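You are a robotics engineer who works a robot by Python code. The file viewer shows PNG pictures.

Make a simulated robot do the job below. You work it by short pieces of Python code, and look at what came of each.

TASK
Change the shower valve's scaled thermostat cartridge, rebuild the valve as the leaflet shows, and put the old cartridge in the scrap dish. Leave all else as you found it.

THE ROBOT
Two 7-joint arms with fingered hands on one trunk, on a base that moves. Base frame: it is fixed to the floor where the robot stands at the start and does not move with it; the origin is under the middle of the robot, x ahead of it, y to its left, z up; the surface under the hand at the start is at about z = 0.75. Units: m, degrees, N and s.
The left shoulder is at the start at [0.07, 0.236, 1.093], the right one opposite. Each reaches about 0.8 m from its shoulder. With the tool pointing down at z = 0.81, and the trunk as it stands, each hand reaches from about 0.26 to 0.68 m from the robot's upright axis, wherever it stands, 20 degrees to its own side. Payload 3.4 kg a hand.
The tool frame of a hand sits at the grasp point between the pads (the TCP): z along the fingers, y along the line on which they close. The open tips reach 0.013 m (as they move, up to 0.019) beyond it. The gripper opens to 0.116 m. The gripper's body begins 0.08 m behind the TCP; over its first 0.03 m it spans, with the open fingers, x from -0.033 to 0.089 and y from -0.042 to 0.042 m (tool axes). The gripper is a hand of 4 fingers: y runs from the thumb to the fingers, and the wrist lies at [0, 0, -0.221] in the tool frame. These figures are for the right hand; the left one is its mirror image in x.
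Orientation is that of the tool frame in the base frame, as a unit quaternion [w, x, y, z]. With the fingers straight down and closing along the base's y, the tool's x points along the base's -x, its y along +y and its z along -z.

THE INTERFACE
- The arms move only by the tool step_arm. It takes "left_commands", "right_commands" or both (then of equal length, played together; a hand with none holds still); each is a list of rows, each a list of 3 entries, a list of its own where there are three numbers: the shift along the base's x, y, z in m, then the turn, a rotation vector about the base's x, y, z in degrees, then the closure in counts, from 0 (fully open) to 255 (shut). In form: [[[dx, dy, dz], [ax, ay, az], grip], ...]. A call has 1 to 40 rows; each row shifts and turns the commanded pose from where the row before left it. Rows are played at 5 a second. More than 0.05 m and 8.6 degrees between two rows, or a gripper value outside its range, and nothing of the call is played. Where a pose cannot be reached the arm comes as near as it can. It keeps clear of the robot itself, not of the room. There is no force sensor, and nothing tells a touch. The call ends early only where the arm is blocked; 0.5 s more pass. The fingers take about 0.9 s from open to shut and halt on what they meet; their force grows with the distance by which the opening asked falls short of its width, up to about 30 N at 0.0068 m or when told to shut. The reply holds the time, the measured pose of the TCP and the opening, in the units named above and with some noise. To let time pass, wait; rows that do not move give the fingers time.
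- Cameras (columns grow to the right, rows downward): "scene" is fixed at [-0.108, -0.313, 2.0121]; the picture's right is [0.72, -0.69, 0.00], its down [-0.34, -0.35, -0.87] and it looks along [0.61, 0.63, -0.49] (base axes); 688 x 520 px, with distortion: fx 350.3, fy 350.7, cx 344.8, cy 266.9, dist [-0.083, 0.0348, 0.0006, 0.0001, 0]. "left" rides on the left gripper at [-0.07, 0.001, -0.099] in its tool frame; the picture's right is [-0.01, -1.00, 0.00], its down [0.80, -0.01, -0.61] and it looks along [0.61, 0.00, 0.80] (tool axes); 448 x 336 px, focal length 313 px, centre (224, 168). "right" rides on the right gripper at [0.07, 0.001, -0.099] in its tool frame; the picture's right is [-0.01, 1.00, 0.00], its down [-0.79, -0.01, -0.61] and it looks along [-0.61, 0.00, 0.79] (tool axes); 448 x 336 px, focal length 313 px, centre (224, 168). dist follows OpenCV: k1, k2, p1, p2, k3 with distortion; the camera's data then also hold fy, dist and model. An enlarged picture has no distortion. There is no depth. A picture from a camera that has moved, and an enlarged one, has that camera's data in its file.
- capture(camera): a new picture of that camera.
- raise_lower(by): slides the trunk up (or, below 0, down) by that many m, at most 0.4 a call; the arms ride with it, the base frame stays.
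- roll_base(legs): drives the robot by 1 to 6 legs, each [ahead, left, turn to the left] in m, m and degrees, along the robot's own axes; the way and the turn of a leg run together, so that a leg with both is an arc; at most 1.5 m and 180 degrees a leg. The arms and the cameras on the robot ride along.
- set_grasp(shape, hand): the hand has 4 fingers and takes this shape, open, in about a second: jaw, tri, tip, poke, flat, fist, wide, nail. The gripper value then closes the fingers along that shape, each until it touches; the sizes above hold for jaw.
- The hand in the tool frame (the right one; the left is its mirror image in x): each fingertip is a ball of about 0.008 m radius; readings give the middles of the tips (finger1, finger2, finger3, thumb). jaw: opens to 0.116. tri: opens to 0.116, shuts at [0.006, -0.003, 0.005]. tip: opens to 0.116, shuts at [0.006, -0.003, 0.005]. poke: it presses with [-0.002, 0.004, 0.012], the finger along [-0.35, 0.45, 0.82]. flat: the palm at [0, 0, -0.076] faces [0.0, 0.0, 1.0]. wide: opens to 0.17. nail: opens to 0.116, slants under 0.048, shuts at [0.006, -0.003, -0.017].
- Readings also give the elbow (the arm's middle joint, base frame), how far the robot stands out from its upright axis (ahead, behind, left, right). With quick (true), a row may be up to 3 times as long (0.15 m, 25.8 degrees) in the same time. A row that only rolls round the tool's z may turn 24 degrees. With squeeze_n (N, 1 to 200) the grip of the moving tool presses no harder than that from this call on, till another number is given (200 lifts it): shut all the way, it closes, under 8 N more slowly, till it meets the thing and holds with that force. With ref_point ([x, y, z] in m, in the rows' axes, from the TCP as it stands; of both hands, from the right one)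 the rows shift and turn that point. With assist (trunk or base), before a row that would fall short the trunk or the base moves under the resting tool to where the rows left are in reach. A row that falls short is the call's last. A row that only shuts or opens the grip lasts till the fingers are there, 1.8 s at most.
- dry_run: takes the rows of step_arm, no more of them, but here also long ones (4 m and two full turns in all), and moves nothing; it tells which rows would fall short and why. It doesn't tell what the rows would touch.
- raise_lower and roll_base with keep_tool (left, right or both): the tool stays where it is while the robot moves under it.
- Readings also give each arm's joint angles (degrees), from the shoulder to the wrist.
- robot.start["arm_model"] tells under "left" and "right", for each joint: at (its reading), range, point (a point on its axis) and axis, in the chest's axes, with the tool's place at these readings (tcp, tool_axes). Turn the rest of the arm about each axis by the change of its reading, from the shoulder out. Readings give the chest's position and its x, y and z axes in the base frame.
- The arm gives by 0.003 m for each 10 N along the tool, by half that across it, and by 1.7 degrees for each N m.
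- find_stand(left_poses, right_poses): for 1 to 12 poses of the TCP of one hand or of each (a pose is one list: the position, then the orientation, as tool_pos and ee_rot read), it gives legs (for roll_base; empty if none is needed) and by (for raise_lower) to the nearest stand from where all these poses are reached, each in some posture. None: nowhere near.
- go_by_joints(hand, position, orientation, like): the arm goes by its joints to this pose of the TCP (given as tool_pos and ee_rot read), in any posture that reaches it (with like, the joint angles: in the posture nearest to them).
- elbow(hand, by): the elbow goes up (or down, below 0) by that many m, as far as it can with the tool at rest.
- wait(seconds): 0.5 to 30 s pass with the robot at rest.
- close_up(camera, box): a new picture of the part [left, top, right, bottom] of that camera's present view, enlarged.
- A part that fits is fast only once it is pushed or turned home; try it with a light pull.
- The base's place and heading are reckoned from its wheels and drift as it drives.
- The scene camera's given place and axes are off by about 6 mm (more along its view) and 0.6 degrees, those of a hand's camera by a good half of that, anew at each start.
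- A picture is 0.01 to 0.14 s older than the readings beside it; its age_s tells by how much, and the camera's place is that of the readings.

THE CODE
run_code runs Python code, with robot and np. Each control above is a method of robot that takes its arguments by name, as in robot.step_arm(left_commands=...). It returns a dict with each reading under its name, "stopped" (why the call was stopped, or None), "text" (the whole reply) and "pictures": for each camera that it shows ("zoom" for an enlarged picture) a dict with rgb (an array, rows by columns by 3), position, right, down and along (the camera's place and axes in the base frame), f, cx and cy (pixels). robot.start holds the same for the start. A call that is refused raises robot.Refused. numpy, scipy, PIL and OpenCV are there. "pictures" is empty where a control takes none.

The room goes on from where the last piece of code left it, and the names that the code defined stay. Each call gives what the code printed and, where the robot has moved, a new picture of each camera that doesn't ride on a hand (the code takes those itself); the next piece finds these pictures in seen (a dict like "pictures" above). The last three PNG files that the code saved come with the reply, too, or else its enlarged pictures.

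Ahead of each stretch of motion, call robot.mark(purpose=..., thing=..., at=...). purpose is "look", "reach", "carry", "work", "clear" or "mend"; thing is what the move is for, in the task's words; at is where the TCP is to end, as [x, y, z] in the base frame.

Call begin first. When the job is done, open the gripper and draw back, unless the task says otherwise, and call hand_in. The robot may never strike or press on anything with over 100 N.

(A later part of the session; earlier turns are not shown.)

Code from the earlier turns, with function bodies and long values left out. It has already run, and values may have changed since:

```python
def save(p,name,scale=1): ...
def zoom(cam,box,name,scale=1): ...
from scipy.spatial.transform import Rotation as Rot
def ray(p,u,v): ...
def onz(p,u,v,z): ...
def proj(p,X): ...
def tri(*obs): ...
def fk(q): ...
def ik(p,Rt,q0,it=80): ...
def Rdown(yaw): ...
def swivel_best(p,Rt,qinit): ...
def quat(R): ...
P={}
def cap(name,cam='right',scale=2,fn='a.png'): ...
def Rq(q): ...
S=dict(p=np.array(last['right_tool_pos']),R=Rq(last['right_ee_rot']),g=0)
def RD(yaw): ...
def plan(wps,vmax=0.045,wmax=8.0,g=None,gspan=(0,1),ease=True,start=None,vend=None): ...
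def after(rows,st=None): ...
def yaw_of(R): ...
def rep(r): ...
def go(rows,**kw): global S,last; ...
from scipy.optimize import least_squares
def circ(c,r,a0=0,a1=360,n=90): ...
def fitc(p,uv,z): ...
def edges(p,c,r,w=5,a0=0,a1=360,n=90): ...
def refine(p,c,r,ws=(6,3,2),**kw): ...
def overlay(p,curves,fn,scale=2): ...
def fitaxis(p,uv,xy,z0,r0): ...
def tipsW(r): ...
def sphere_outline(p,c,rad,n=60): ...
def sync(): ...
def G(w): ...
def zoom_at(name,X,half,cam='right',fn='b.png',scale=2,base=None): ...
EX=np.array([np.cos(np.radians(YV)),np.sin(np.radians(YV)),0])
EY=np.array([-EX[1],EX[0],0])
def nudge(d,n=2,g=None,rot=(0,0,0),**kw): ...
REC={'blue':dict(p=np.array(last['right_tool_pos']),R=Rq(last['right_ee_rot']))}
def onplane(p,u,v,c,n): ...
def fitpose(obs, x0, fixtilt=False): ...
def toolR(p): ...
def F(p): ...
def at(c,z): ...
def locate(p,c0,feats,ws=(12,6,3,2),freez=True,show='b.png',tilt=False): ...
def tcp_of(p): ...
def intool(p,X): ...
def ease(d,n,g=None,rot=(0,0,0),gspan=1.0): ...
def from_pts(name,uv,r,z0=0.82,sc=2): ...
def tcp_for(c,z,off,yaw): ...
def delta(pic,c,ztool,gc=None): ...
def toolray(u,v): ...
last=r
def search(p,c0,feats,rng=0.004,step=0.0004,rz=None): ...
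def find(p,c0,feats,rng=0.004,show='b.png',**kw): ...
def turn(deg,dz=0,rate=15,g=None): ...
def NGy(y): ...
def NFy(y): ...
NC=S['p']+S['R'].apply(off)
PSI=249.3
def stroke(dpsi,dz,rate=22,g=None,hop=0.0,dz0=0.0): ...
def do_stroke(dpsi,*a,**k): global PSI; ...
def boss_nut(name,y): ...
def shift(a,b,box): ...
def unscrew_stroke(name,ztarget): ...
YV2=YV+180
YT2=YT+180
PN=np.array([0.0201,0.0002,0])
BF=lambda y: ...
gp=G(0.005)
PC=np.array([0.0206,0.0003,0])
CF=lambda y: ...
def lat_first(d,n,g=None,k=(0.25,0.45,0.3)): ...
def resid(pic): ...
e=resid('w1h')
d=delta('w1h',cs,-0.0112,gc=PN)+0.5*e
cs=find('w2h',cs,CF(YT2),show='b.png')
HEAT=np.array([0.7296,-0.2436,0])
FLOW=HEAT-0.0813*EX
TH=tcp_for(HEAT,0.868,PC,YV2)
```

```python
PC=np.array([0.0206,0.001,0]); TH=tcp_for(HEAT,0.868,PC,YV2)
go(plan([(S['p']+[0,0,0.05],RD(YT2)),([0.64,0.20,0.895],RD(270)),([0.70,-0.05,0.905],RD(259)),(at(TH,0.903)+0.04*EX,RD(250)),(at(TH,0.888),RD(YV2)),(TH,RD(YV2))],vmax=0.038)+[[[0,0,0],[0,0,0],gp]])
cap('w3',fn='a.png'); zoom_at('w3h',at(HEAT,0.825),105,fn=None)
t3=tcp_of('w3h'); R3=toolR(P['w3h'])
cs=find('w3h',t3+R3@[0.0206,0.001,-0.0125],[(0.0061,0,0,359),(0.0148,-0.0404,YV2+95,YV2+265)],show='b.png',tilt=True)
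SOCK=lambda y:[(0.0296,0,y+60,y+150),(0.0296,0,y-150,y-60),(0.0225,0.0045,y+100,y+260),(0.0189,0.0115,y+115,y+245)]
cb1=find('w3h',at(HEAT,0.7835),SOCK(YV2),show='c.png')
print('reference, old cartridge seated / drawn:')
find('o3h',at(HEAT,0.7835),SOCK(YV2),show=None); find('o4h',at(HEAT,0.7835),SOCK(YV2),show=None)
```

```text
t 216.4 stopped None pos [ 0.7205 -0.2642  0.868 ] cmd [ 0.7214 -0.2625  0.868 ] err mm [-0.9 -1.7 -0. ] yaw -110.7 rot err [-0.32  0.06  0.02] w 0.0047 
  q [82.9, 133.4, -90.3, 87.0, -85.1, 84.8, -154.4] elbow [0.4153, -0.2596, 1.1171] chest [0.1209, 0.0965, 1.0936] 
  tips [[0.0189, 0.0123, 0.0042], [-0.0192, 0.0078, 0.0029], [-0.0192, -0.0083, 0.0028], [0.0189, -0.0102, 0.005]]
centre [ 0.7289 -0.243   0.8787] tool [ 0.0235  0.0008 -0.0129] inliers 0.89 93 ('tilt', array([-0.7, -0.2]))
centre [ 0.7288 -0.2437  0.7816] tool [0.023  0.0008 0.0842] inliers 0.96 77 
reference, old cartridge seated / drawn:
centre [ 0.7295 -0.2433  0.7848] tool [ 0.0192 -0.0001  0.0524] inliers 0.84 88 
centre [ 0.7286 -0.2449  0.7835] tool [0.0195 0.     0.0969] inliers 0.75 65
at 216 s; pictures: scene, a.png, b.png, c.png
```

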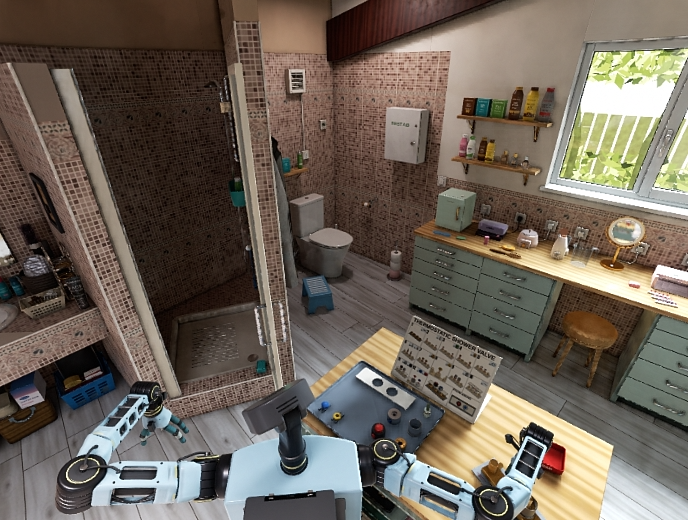

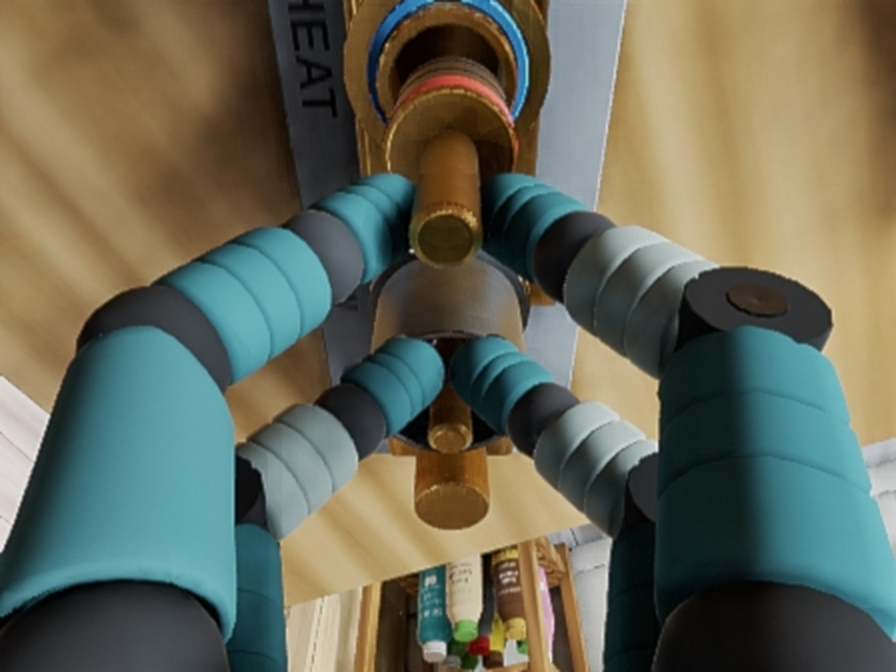

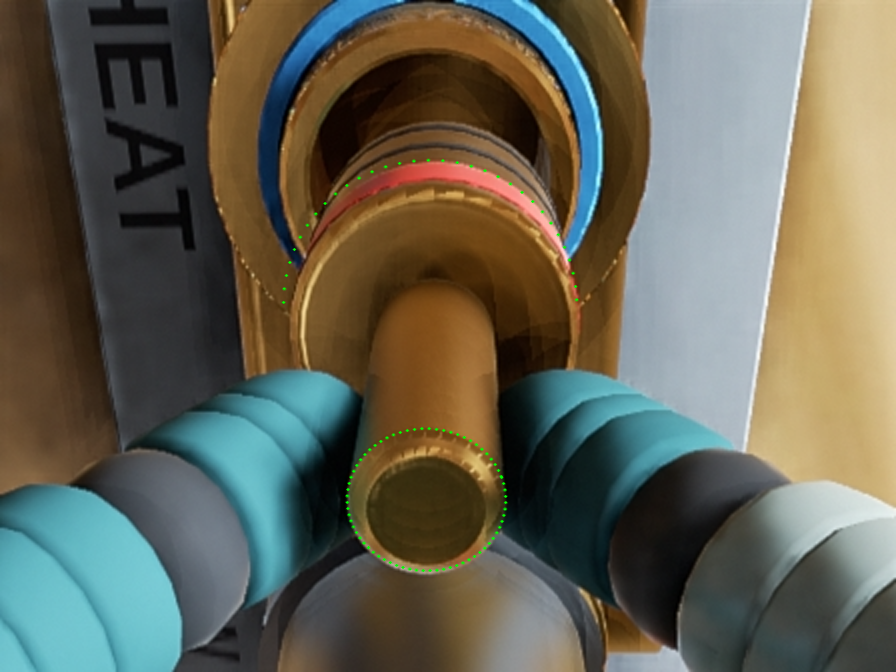

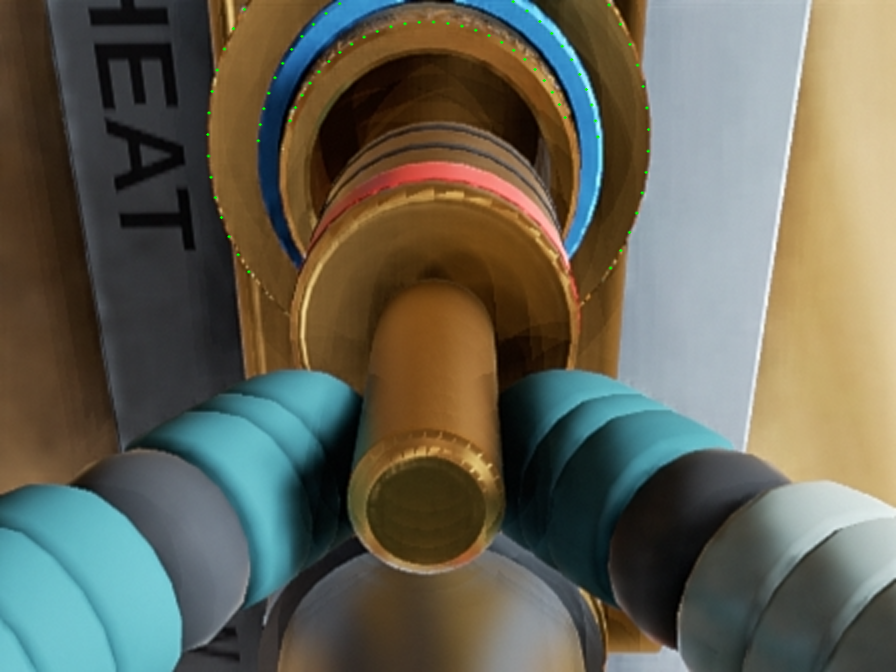

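```python
# band heights from the upright picture w2h
c2=find('w2h',np.array([0.6089,0.3171,0.8266]),[(0.0061,0,0,359),(0.0148,-0.0392,YT2+50,YT2+120),(0.0148,-0.0392,YT2+240,YT2+310)],show=None)
p=F('w2h')
def height_of(p,uv,c,r):
    f=lambda z:[1000*(np.linalg.norm(onz(p,u/2,v/2,z[0])[:2]-c[:2])-r) for u,v in uv]
    return least_squares(f,[c[2]-0.045]).x[0]-c[2]
hs={n:height_of(p,uv,c2,0.0148) for n,uv in dict(red_up=[(437,71)],red_lo=[(437,50)],black1=[(437,25)],black2=[(437,2)]).items()}; print(hs)
def pose_fit(name,obs,x0):
    p=F(name)
    def res(x):
        Rr=Rot.from_rotvec([x[3],x[4],0]); out=[]
        for uv,r,h in obs:
            U=proj(p,x[:3]+Rr.apply(circ([0,0,h],r,0,360,1441)))
            for u in np.array(uv)/2:
                dd=np.linalg.norm(U-u,axis=1); i=min(dd.argmin(),1439); t=U[i+1]-U[i]; t/=np.linalg.norm(t); out.append(t[0]*(u-U[i])[1]-t[1]*(u-U[i])[0])
        return np.array(out)
    s=least_squares(res,np.r_[x0,0,0],x_scale=[1e-3]*3+[1e-2]*2,diff_step=None); return s.x[:3],s.x[3:],np.round(s.fun,1)
obs=[([(348,502),(504,502),(427,429),(427,574)],0.0061,0),([(290,335),(579,335)],0.0148,-0.0392),([(435,180)],0.0148,hs['red_up']),([(435,162)],0.0148,hs['red_lo']),([(435,143)],0.0148,hs['black1']),([(435,127)],0.0148,hs['black2'])]
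c,tl,res=pose_fit('w3h',obs,cs); Rr=Rot.from_rotvec([tl[0],tl[1],0])
bot=c+Rr.apply([0,0,-0.072]); print('top',intool('w3h',c),'bottom',intool('w3h',bot),'tilt',np.degrees(tl),'tool',np.degrees(R3.T@[tl[0],tl[1],0]),res)
overlay(F('w3h'),[c+Rr.apply(circ([0,0,h],r)) for r,h in [(0.0061,0),(0.0148,-0.0392),(0.0148,-0.0705)]],'b.png')
```

```text
centre [0.6089 0.3169 0.8263] tool [ 0.02   -0.0001 -0.0122] inliers 0.93 125 
{'red_up': np.float64(-0.04352128485402973), 'red_lo': np.float64(-0.050547509081429576), 'black1': np.float64(-0.05973417810387449), 'black2': np.float64(-0.0690977474469604)}
top [ 0.0227  0.0007 -0.0116] bottom [0.0186 0.002  0.0603] tilt [-3.5373  0.1817] tool [-1.0872 -3.3711 -0.0026] [-0.  -0.   0.5  0.4 -0.1 -0.1 -1.1  0.2  0.5  0.1]
at 216 s; pictures: b.png
```

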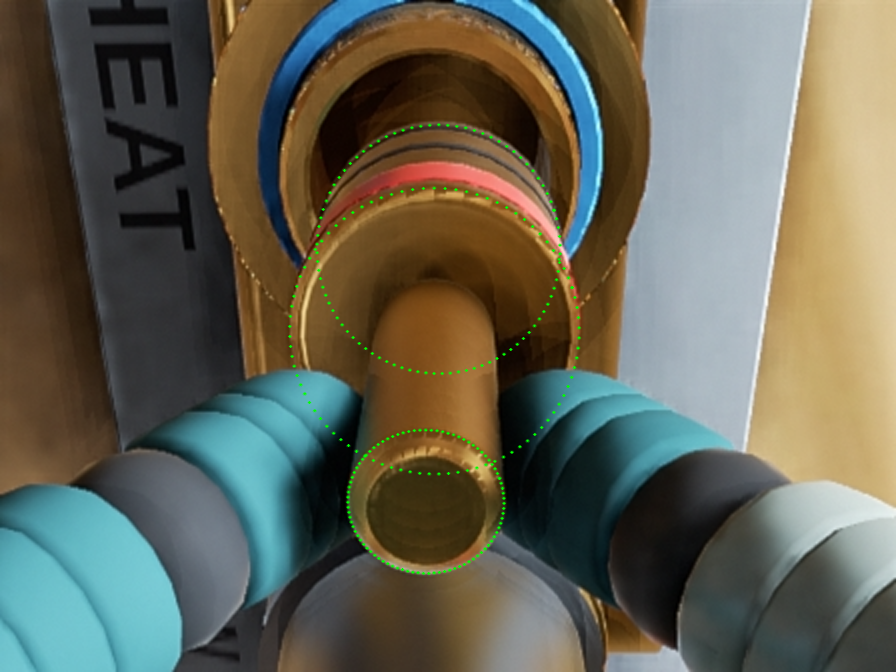

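```python
def align_rows(pic,part_pt,tl,target,n=4,g=None):
    """rows that undo the part's tilt tl and bring part_pt to target (both as measured in pic)"""
    t=tcp_of(pic); Rc=Rot.from_rotvec([-tl[0],-tl[1],0])
    d=(np.array(target)-Rc.apply(np.array(part_pt)-t))-t
    return d,np.degrees([-tl[0],-tl[1],0])
d,rot=align_rows('w3h',bot,tl,cb1+[0,0,0.0115+0.003]+0.0004*EX); e=resid('w3h'); print(d,rot,e)
go(ease(d+0.3*e,5,rot=rot))
zoom_at('w4h',at(HEAT,0.822),105,fn='a.png')
cb1=find('w4h',cb1,SOCK(YV2),show=None)
```

```text
[ 0.0004  0.0012 -0.0106] [ 3.5373 -0.1817  0.    ] [-0.0012 -0.002  -0.0011]
t 218.0 stopped None pos [ 0.7214 -0.2632  0.8568] cmd [ 0.7214 -0.2619  0.8571] err mm [ 0.  -1.3 -0.3] yaw -110.8 rot err [ 0.03 -0.13 -0.17] w 0.0052 
  q [85.0, 133.0, -92.5, 84.5, -82.6, 83.7, -157.0] elbow [0.4164, -0.2603, 1.1072] chest [0.1209, 0.0965, 1.0936] 
  tips [[0.0189, 0.0123, 0.0042], [-0.019, 0.0091, 0.0033], [-0.0192, -0.0089, 0.0041], [0.0189, -0.0102, 0.005]]
centre [ 0.7293 -0.2444  0.7848] tool [0.0169 0.0021 0.0726] inliers 0.82 79
at 218 s; pictures: scene, a.png
```

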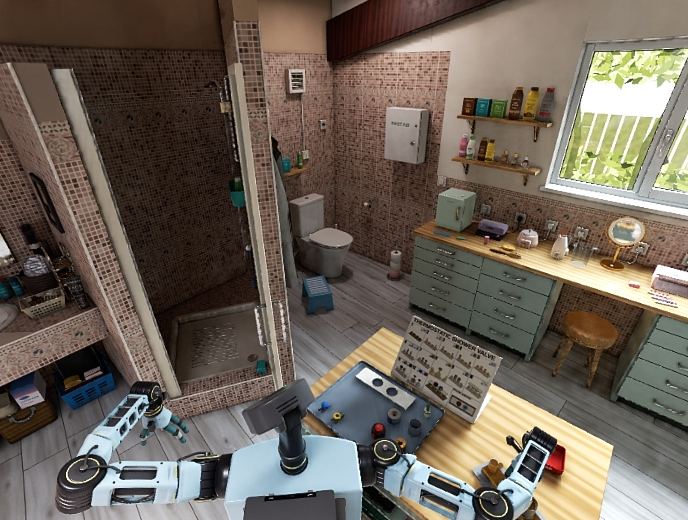

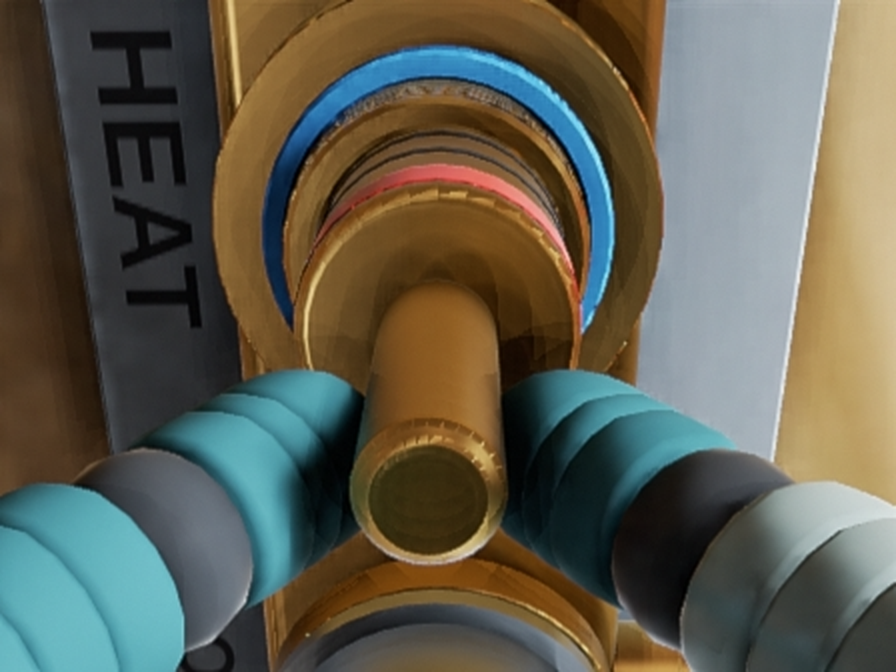

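```python
P['w4z']=zoom('right',[180,15,272,84],'a.png',2)
obs=[([(351,491),(507,491),(430,419),(430,564)],0.0061,0),([(293,335),(582,335)],0.0148,-0.0392),([(440,180)],0.0148,hs['red_up']),([(440,164)],0.0148,hs['red_lo']),([(440,148)],0.0148,hs['black1']),([(440,132)],0.0148,hs['black2'])]
c,tl,res=pose_fit('w4h',obs,tcp_of('w4h')+toolR(P['w4h'])@[0.023,0.001,-0.0116]); Rr=Rot.from_rotvec([tl[0],tl[1],0])
bot=c+Rr.apply([0,0,-0.072]); print('top',intool('w4h',c),'bottom',intool('w4h',bot),'tilt',np.degrees(tl),res)
print('foot - socket',(bot-cb1)@EX,(bot-cb1)@EY,(bot-cb1)[2]-0.0115)
overlay(F('w4z'),[c+Rr.apply(circ([0,0,-0.0705],0.0148)),circ(cb1+[0,0,0.0115],0.0189),circ(cb1+[0,0,0.0115],0.0157)],'b.png')
```

```text
top [ 0.0232  0.001  -0.011 ] bottom [0.0177 0.0024 0.0608] tilt [-0.9321  0.2744] [ 0.   0.   0.1 -0.1  0.2  0.2 -0.7  0.3 -0.1  0.3]
foot - socket 0.00019375543487166506 -0.0005170800805674899 0.00032121813126335594
at 218 s; pictures: a.png, b.png
```

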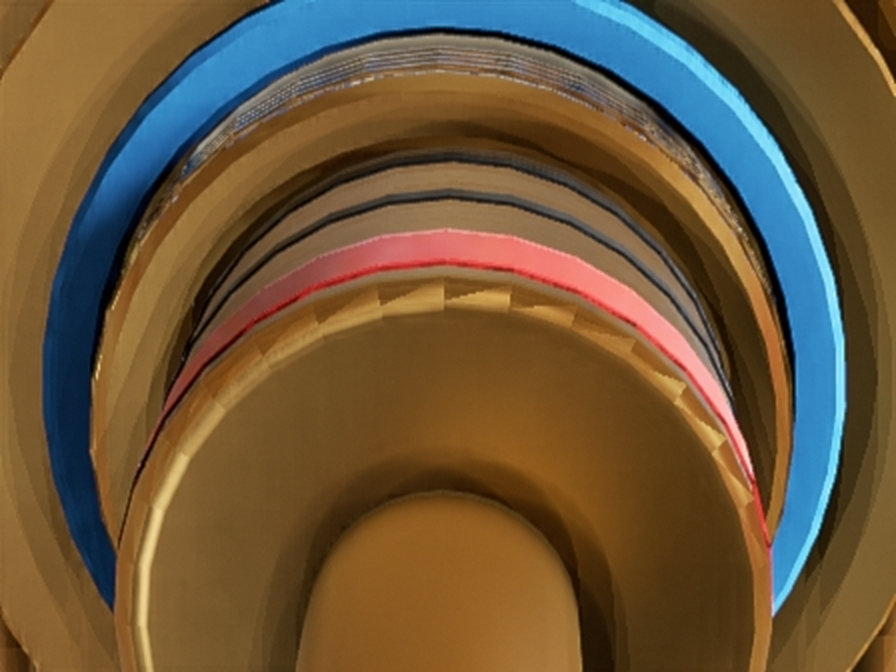

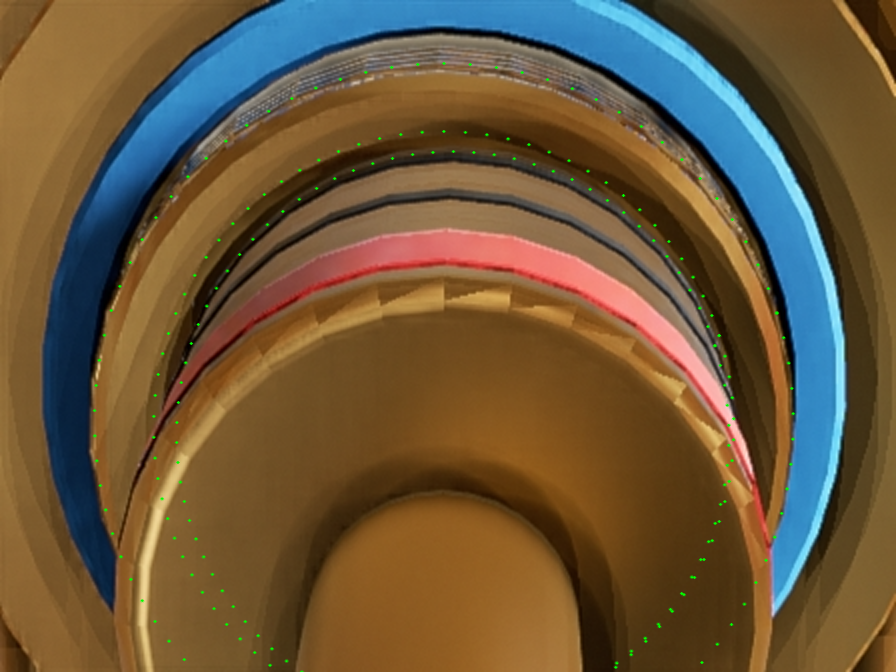

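```python
print(list(P.keys())[-30:])
print(REC)
print(HEAT, FLOW, EX, EY, NC, PSI)
cap('k0',fn='a.png')
zoom_at('k0z',at(HEAT,0.80),70,fn='b.png')
zoom_at('k0s',at(HEAT,0.81),30,cam='scene',fn='c.png',scale=1)
```

```text
['n12', 'n13', 'n13h', 'n14', 'n14h', 'n15', 'n16', 'n16h', 'v_cart', 'o1', 'o1h', 'o2', 'o2h', 'o3', 'o3h', 'o4', 'o4h', 'o5', 'o5s', 'v_empty', 'o6', 'w1', 'w1h', 'w2h', 'w2b', 'w2c', 'w3', 'w3h', 'w4h', 'w4z']
{'blue': {'p': array([ 0.7013, -0.3154,  0.8746]), 'R': Rotation.from_matrix(array([[-0.3506, -0.9365,  0.    ],
                            [-0.9365,  0.3506,  0.    ],
                            [-0.    ,  0.    , -1.    ]]))}, 'blue_rest': {'p': array([0.5174, 0.4567, 0.7874]), 'R': Rotation.from_matrix(array([[ 0.0622, -0.9981, -0.003 ],
                            [-0.998 , -0.0622,  0.0056],
                            [-0.0057,  0.0027, -1.    ]]))}, 'red': {'p': array([ 0.7272, -0.2422,  0.8729])}, 'black_rest': array([0.5845, 0.2178, 0.7909]), 'chrome': {'tcp': array([ 0.7001, -0.3184,  0.8493]), 'c': array([ 0.7007, -0.3171,  0.861 ]), 'read': array([ 0.7016, -0.3172,  0.8497])}, 'chrome_rest': array([0.6826, 0.2173, 0.791 ]), 'plate': {'tcp': array([ 0.7138, -0.279 ,  0.8262]), 'read': array([ 0.7157, -0.2786,  0.8267]), 'R': Rotation.from_matrix(array([[-0.3547, -0.935 ,  0.0005],
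                            [-0.935 ,  0.3547,  0.0028],
                            [-0.0028,  0.0005, -1.    ]]))}, 'plate_rest': {'tcp': array([0.7782, 0.3477, 0.7702]), 'read': array([0.7793, 0.3486, 0.7694])}, 'sleeve': {'tcp': array([ 0.7277, -0.241 ,  0.8246]), 'read': array([ 0.73  , -0.2407,  0.8262])}, 'sleeve_rest': array([0.6984, 0.1247, 0.8021]), 'ring_rest': array([0.5181, 0.3839, 0.7722]), 'nut0': array([ 0.7292, -0.2409,  0.8136]), 'nut_rest': array([0.6053, 0.1196, 0.7816]), 'boss': array([ 0.7304, -0.242 ,  0.7843]), 'cart': {'tcp': array([ 0.7228, -0.2615,  0.8371]), 'cmd': array([ 0.7226, -0.2617,  0.8373])}, 'old_rest': {'cmd': array([0.7991, 0.1114, 0.8165]), 'tcp': array([0.7977, 0.1107, 0.8158])}}
[ 0.7296 -0.2436  0.    ] [ 0.7009 -0.3197  0.    ] [0.3535 0.9354 0.    ] [-0.9354  0.3535  0.    ] [ 0.7286 -0.2439  0.8151] 249.3
at 218 s; pictures: a.png, b.png, c.png
```

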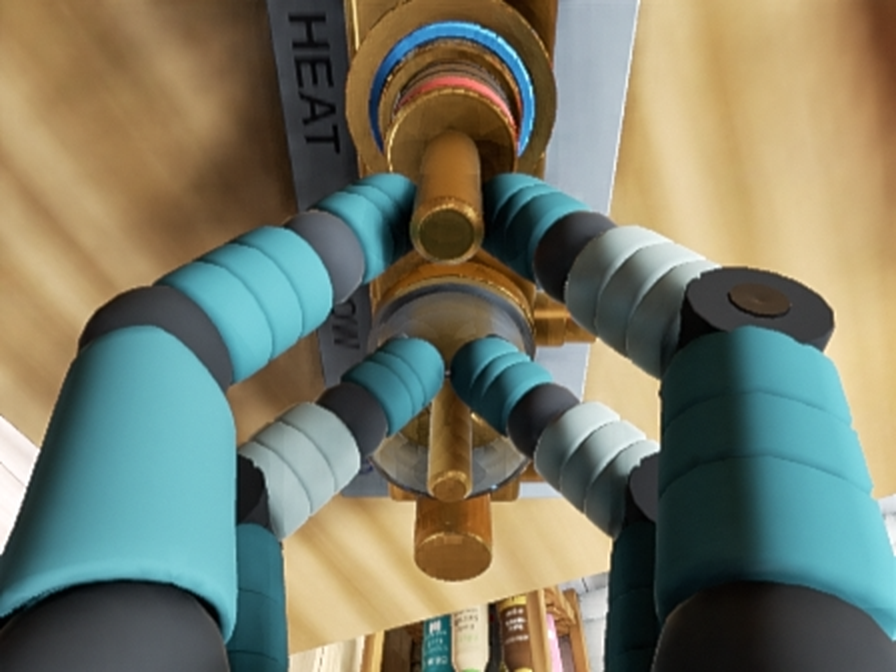

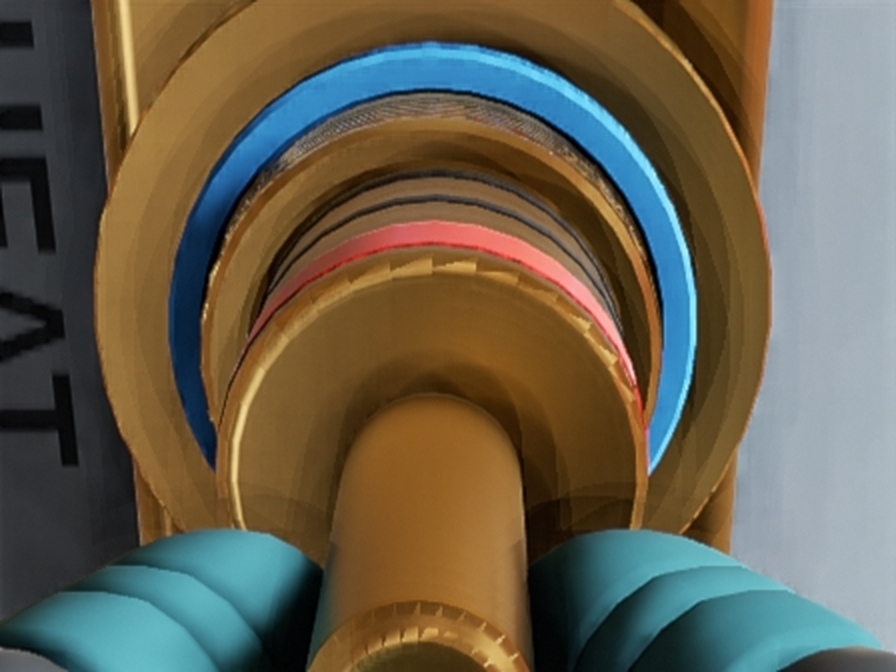

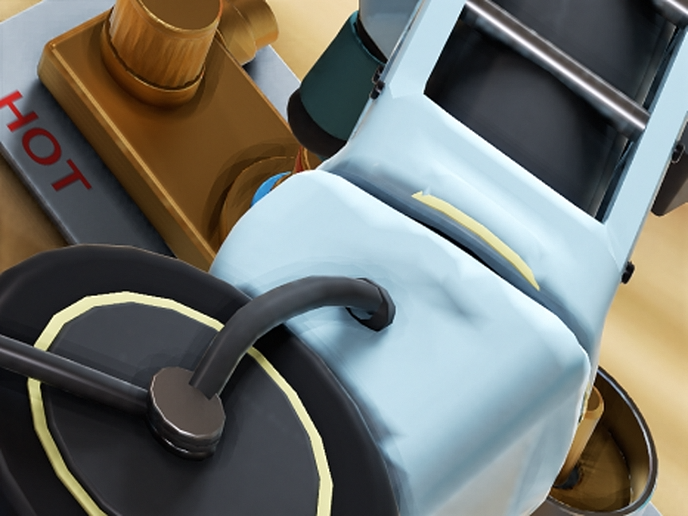

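```python
robot.mark(purpose='carry',thing='new thermostat cartridge',at=[0.7208,-0.2617,0.837])
d=0.0007*EY+np.array([0,0,-0.011])
rows=lat_first(d,6,k=(0.6,0.4))
go(rows)
cap('k1',fn='a.png'); zoom_at('k1z',at(HEAT,0.80),70,fn='b.png')
print(resid('k1'))
try:
    c=find('k1',at(HEAT,0.859),CF(249.3),tilt=True,show='c.png')
except Exception as e: print(e)
```

```text
t 219.5 stopped None pos [ 0.7201 -0.2628  0.8476] cmd [ 0.7207 -0.2616  0.8461] err mm [-0.6 -1.2  1.5] yaw -110.8 rot err [-0.07 -0.2  -0.08] w 0.0064 
  q [85.4, 133.0, -94.2, 84.6, -82.6, 82.2, -157.0] elbow [0.4158, -0.2599, 1.1066] chest [0.1206, 0.0964, 1.0936] 
  tips [[0.0191, 0.0111, 0.0046], [-0.0191, 0.0118, 0.0038], [-0.0192, -0.0108, 0.0038], [0.0193, -0.0101, 0.0058]]
[-0.0003 -0.001   0.001 ]
centre [ 0.7268 -0.246   0.8563] tool [ 0.0181 -0.0003 -0.0086] inliers 0.74 133 ('tilt', array([-0.8, -0.6]))
at 220 s; pictures: scene, a.png, b.png, c.png
```

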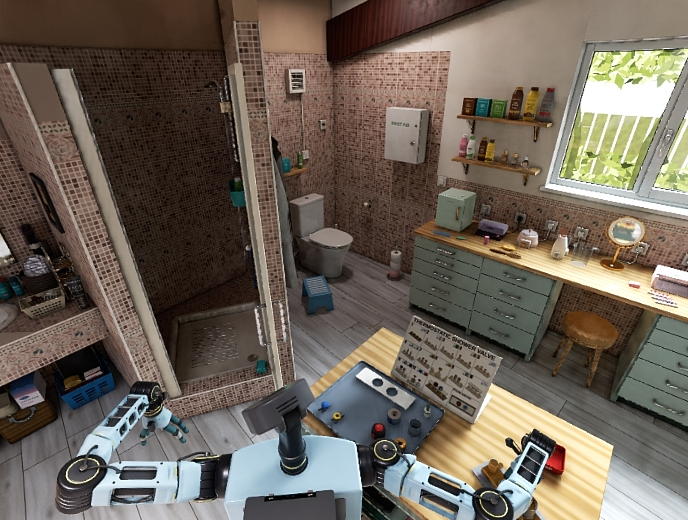

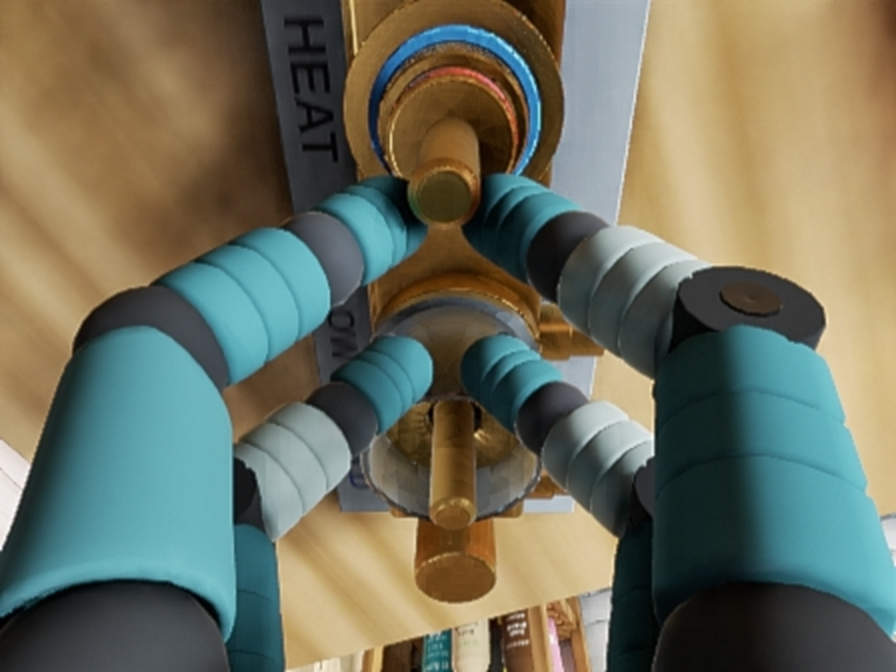

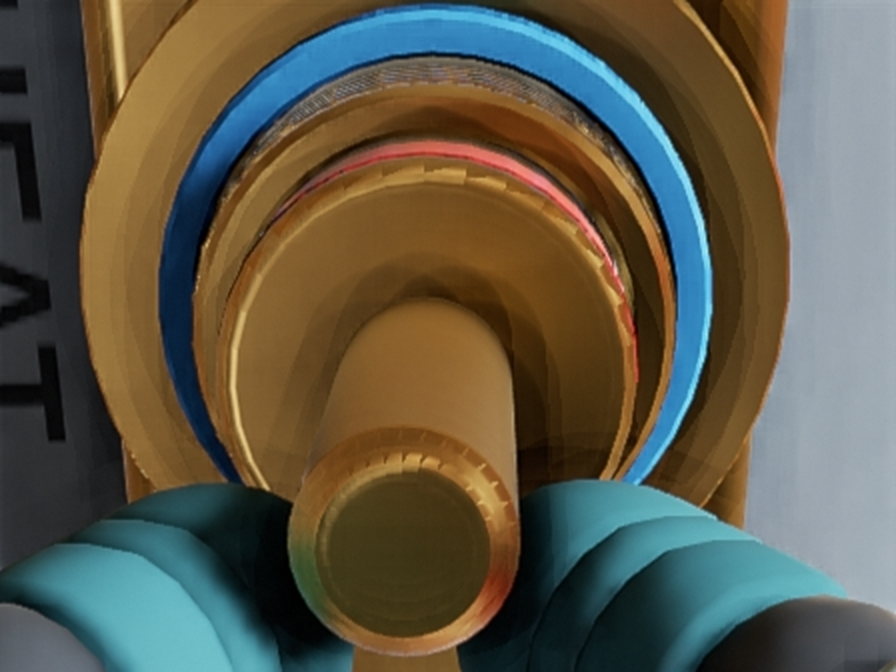

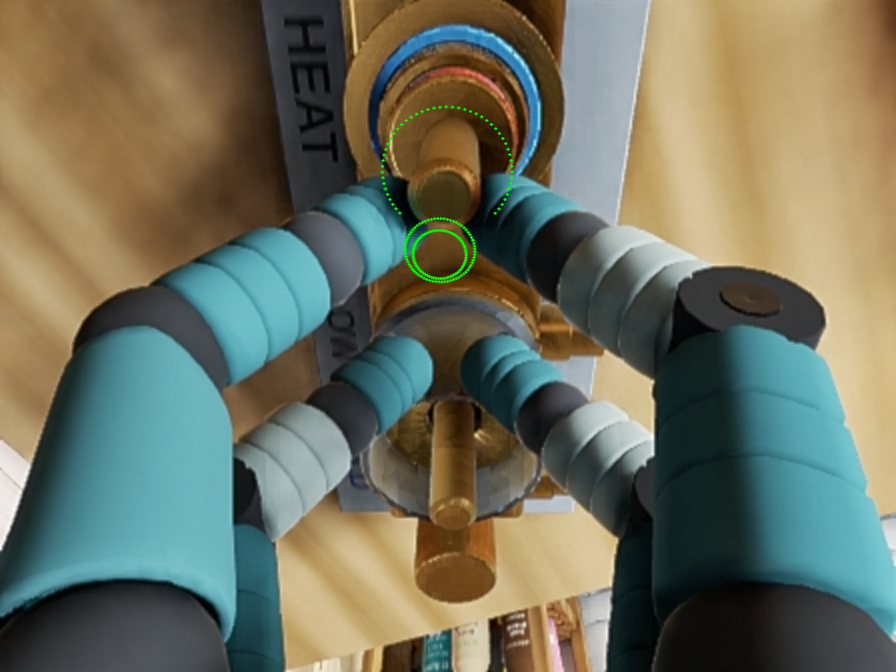

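```python
z=cap('k2',fn=None)
r=robot.close_up(camera='right',box=[164,0,284,130]); P['k2z']=r['pictures']['zoom']; save(P['k2z'],'a.png',2)
print(P['k2z']['rgb'].shape)
b=find('k2z',at(HEAT,0.7835),SOCK(249.3),show='b.png')
```

```text
(336, 448, 3)
centre [ 0.7296 -0.2438  0.7831] tool [0.0168 0.0026 0.0646] inliers 0.9 103
at 220 s; pictures: a.png, b.png
```

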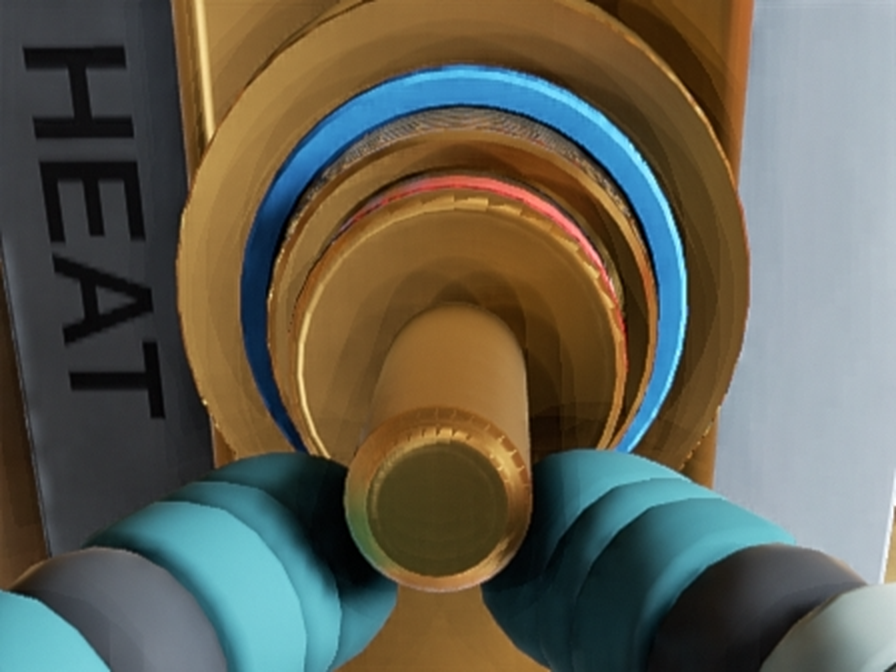

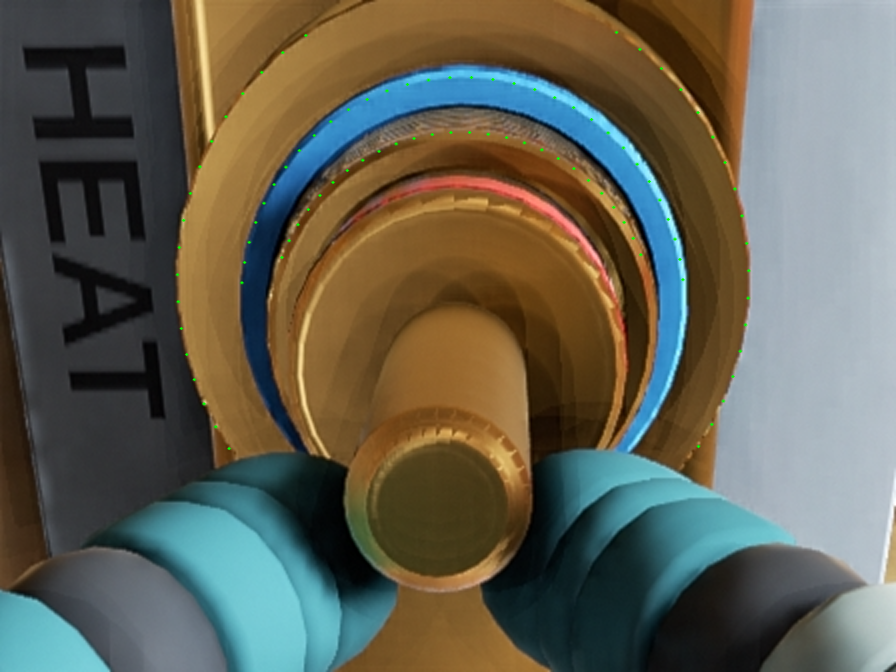

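```python
sh=[(346,505),(352,466),(380,428),(440,407),(495,425),(525,468),(531,505),(515,553),(480,582),(440,590),(385,574),(357,543)]
top=[(371,508),(380,472),(408,448),(440,443),(480,455),(505,490),(505,525),(480,563),(440,575),(400,563),(378,537)]
body=[(292,375),(297,320),(318,270),(360,225),(410,203),(470,198),(520,208),(570,240),(605,290),(623,345),(624,390),(610,445),(305,440)]
x,tl,f=pose_fit('k2z',[(sh,0.0061,0),(top,0.0046,0.0015),(body,0.0148,-0.0404)],at(HEAT,0.859))
print(x,np.degrees(tl),f)
ax=Rot.from_rotvec([tl[0],tl[1],0]).apply([0,0,1])
foot=x-0.072*ax
print('foot',foot,(foot-b)@EX,(foot-b)@EY,'shoulder',(x-b)@EX,(x-b)@EY,'tool',intool('k2z',x), 'lean EX,EY',np.degrees(ax@EX),np.degrees(ax@EY))
for n in ['k0z','o1h','o2h','o3h']: print(n, P[n]['rgb'].shape, tcp_of(n))
save(P['o2h'],'a.png',2)
```

```text
[ 0.7308 -0.2379  0.8526] [-5.5758  1.0149] [ 0.9  0.9  0.9  1.3  1.5  0.1  0.   0.2  0.1 -0.4  0.6  0.9 -1.3 -0.9
 -1.4 -2.2 -1.  -0.4 -0.6 -0.2 -0.8 -0.7 -1.1 -0.9 -0.2  0.6  1.1 -0.1
 -0.8  0.3  0.3 -0.7 -0.3  0.1  1.1  0.4]
foot [ 0.7295 -0.2449  0.7809] -0.0010913269024229572 -0.0003315987143640691 shoulder 0.005902503246500238 0.0009499539359653563 tool [ 0.0268  0.0006 -0.0044] lean EX,EY 5.565513196731262 1.0198271956622702
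k0z (336, 448, 3) [ 0.7211 -0.2638  0.8563]
o1h (336, 448, 3) [ 0.7193 -0.2611  0.8693]
o2h (336, 448, 3) [ 0.7249 -0.262   0.8367]
o3h (336, 448, 3) [ 0.7228 -0.2615  0.8371]
at 220 s; pictures: a.png
```

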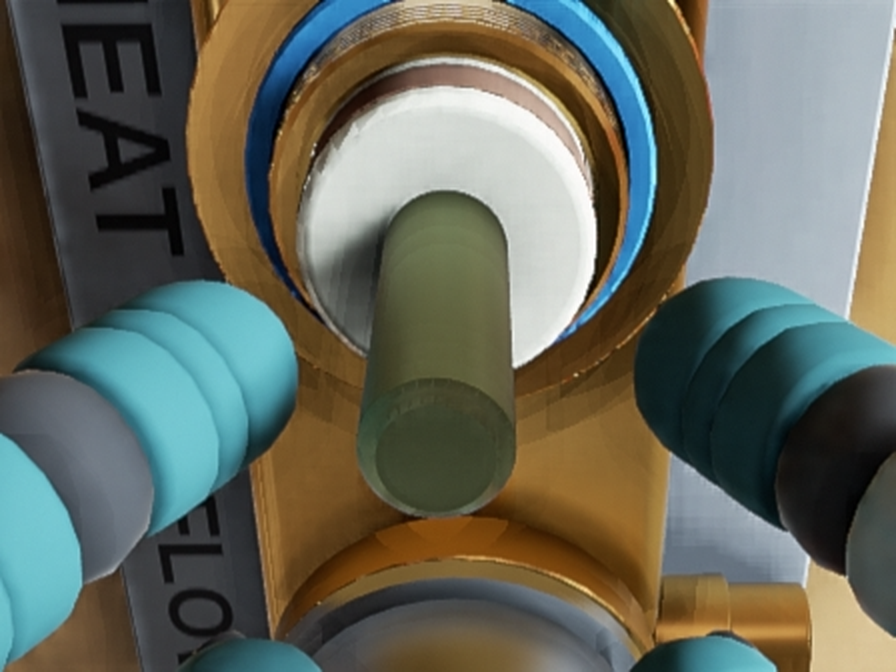

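```python
robot.mark(purpose='clear',thing='new thermostat cartridge',at=[0.7207,-0.2616,0.8461])
go([[[0,0,0],[0,0,0],G(0.014)],[[0,0,0],[0,0,0],G(0.024)],[[0,0,0],[0,0,0],G(0.03)]])
cap('k3',fn='a.png')
r=robot.close_up(camera='right',box=[164,20,284,150]); P['k3z']=r['pictures']['zoom']; save(P['k3z'],'b.png',2)
b=find('k3z',at(HEAT,0.7835),SOCK(249.3),show=None)
c=find('k3z',at(HEAT,0.8485),CF(249.3),tilt=True,show='c.png')
print(c-b)
```

```text
t 220.9 stopped None pos [ 0.7214 -0.2618  0.8471] cmd [ 0.7207 -0.2616  0.8461] err mm [ 0.7 -0.2  1. ] yaw -110.8 rot err [-0.23 -0.17 -0.08] w 0.0307 
  q [85.4, 133.0, -94.3, 84.7, -82.7, 82.2, -157.0] elbow [0.4158, -0.2599, 1.1066] chest [0.1207, 0.0966, 1.0936] 
  tips [[0.0194, 0.0233, 0.0053], [-0.0188, 0.0231, 0.0037], [-0.0198, -0.0223, 0.0038], [0.0193, -0.0225, 0.0052]]
centre [ 0.7297 -0.2444  0.7827] tool [0.0161 0.0028 0.0643] inliers 0.96 97 
centre [ 0.7298 -0.2438  0.8484] tool [ 0.0206  0.0017 -0.0012] inliers 0.79 280 ('tilt', array([ 0.2, -0.1]))
[0.0002 0.0006 0.0656]
at 221 s; pictures: scene, a.png, b.png, c.png
```

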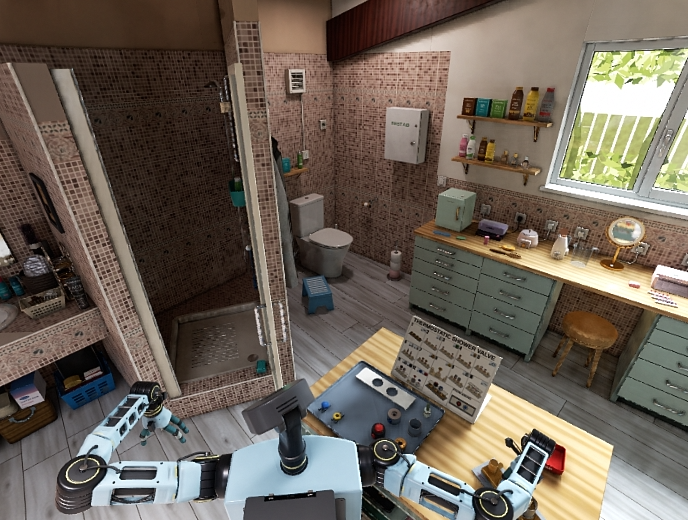

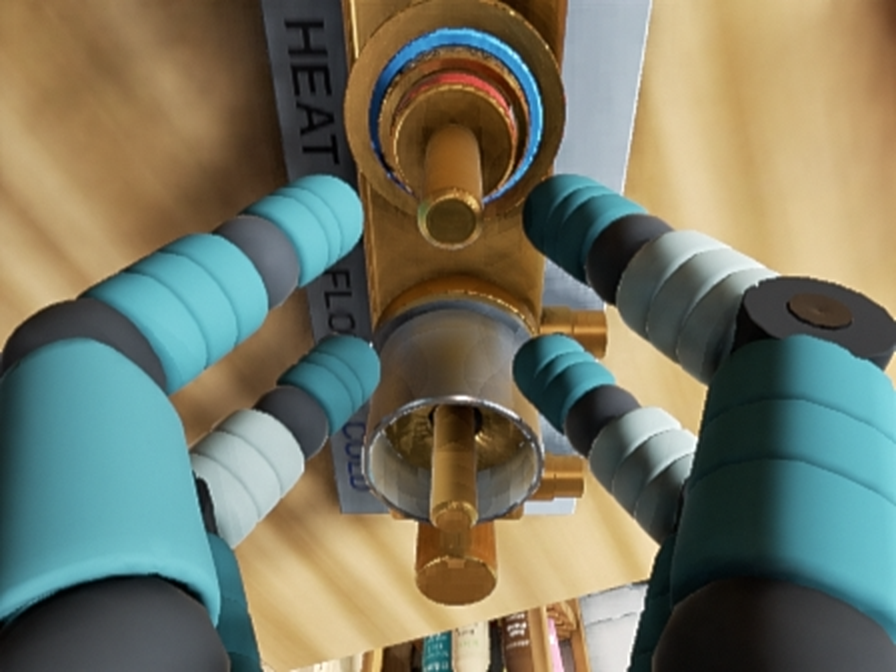

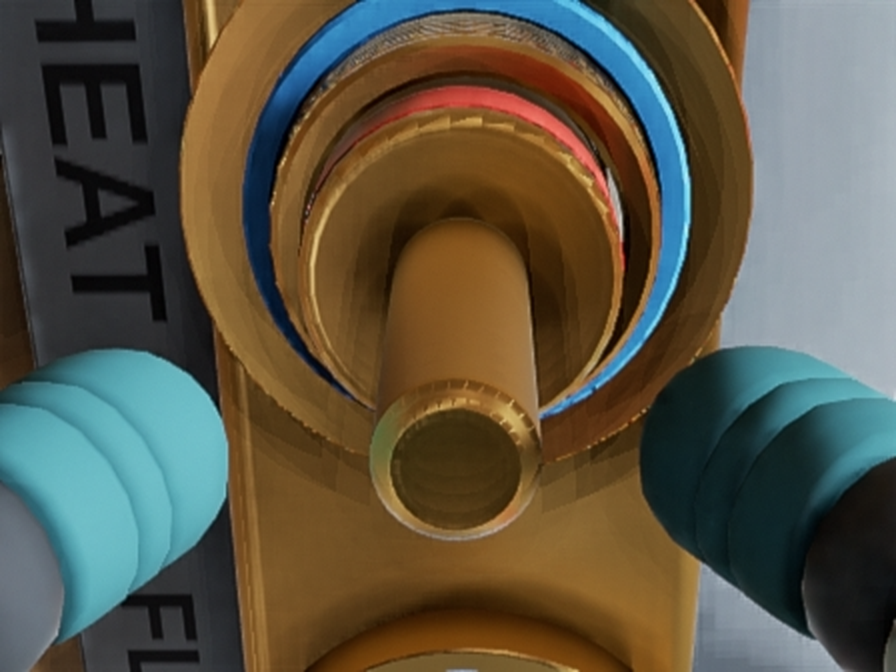

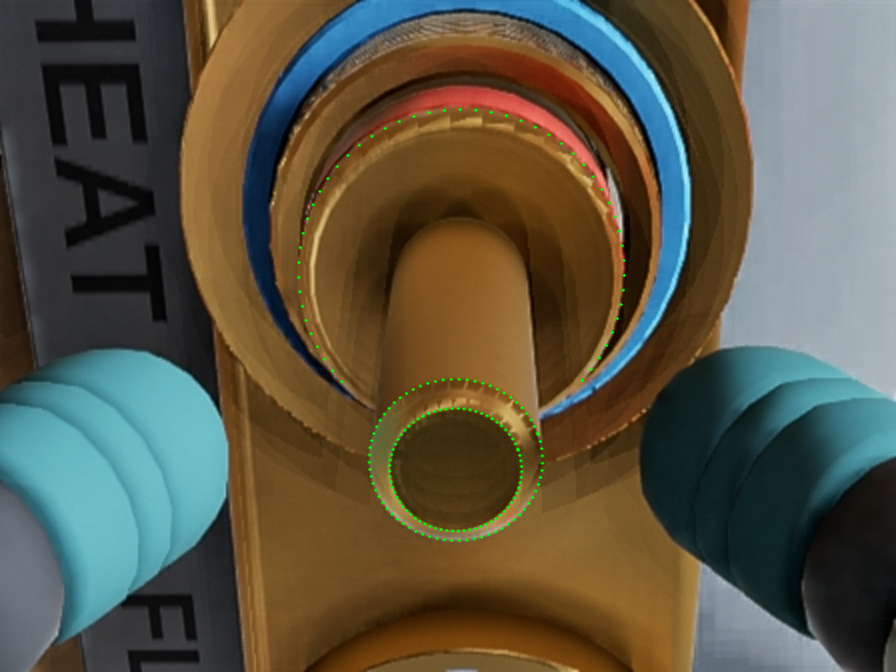

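```python
for n in ['o1h','o2h','k3z']:
    b=find(n,at(HEAT,0.7835),SOCK(249.3),show=None)
    c=find(n,at(HEAT,0.8485),CF(249.3),tilt=True,show=n+'.png')
    print(n,c-b)
```

```text
centre [ 0.73   -0.2424  0.7835] tool [0.0209 0.0037 0.0858] inliers 0.9 70 
centre [ 0.7308 -0.2416  0.8486] tool [0.0222 0.0038 0.0207] inliers 0.94 267 ('tilt', array([ 0.3, -0. ]))
o1h [0.0007 0.0008 0.0651]
centre [ 0.7292 -0.2439  0.7827] tool [ 0.0183 -0.0023  0.0541] inliers 0.89 92 
centre [ 0.7299 -0.2429  0.848 ] tool [ 0.0197 -0.0022 -0.0112] inliers 0.94 267 ('tilt', array([ 0.2, -0.1]))
o2h [0.0007 0.001  0.0653]
centre [ 0.7297 -0.2444  0.7827] tool [0.0161 0.0028 0.0643] inliers 0.96 97 
centre [ 0.7298 -0.2438  0.8484] tool [ 0.0206  0.0017 -0.0012] inliers 0.79 280 ('tilt', array([ 0.2, -0.1]))
k3z [0.0002 0.0006 0.0656]
at 221 s; pictures: o1h.png, o2h.png, k3z.png
```

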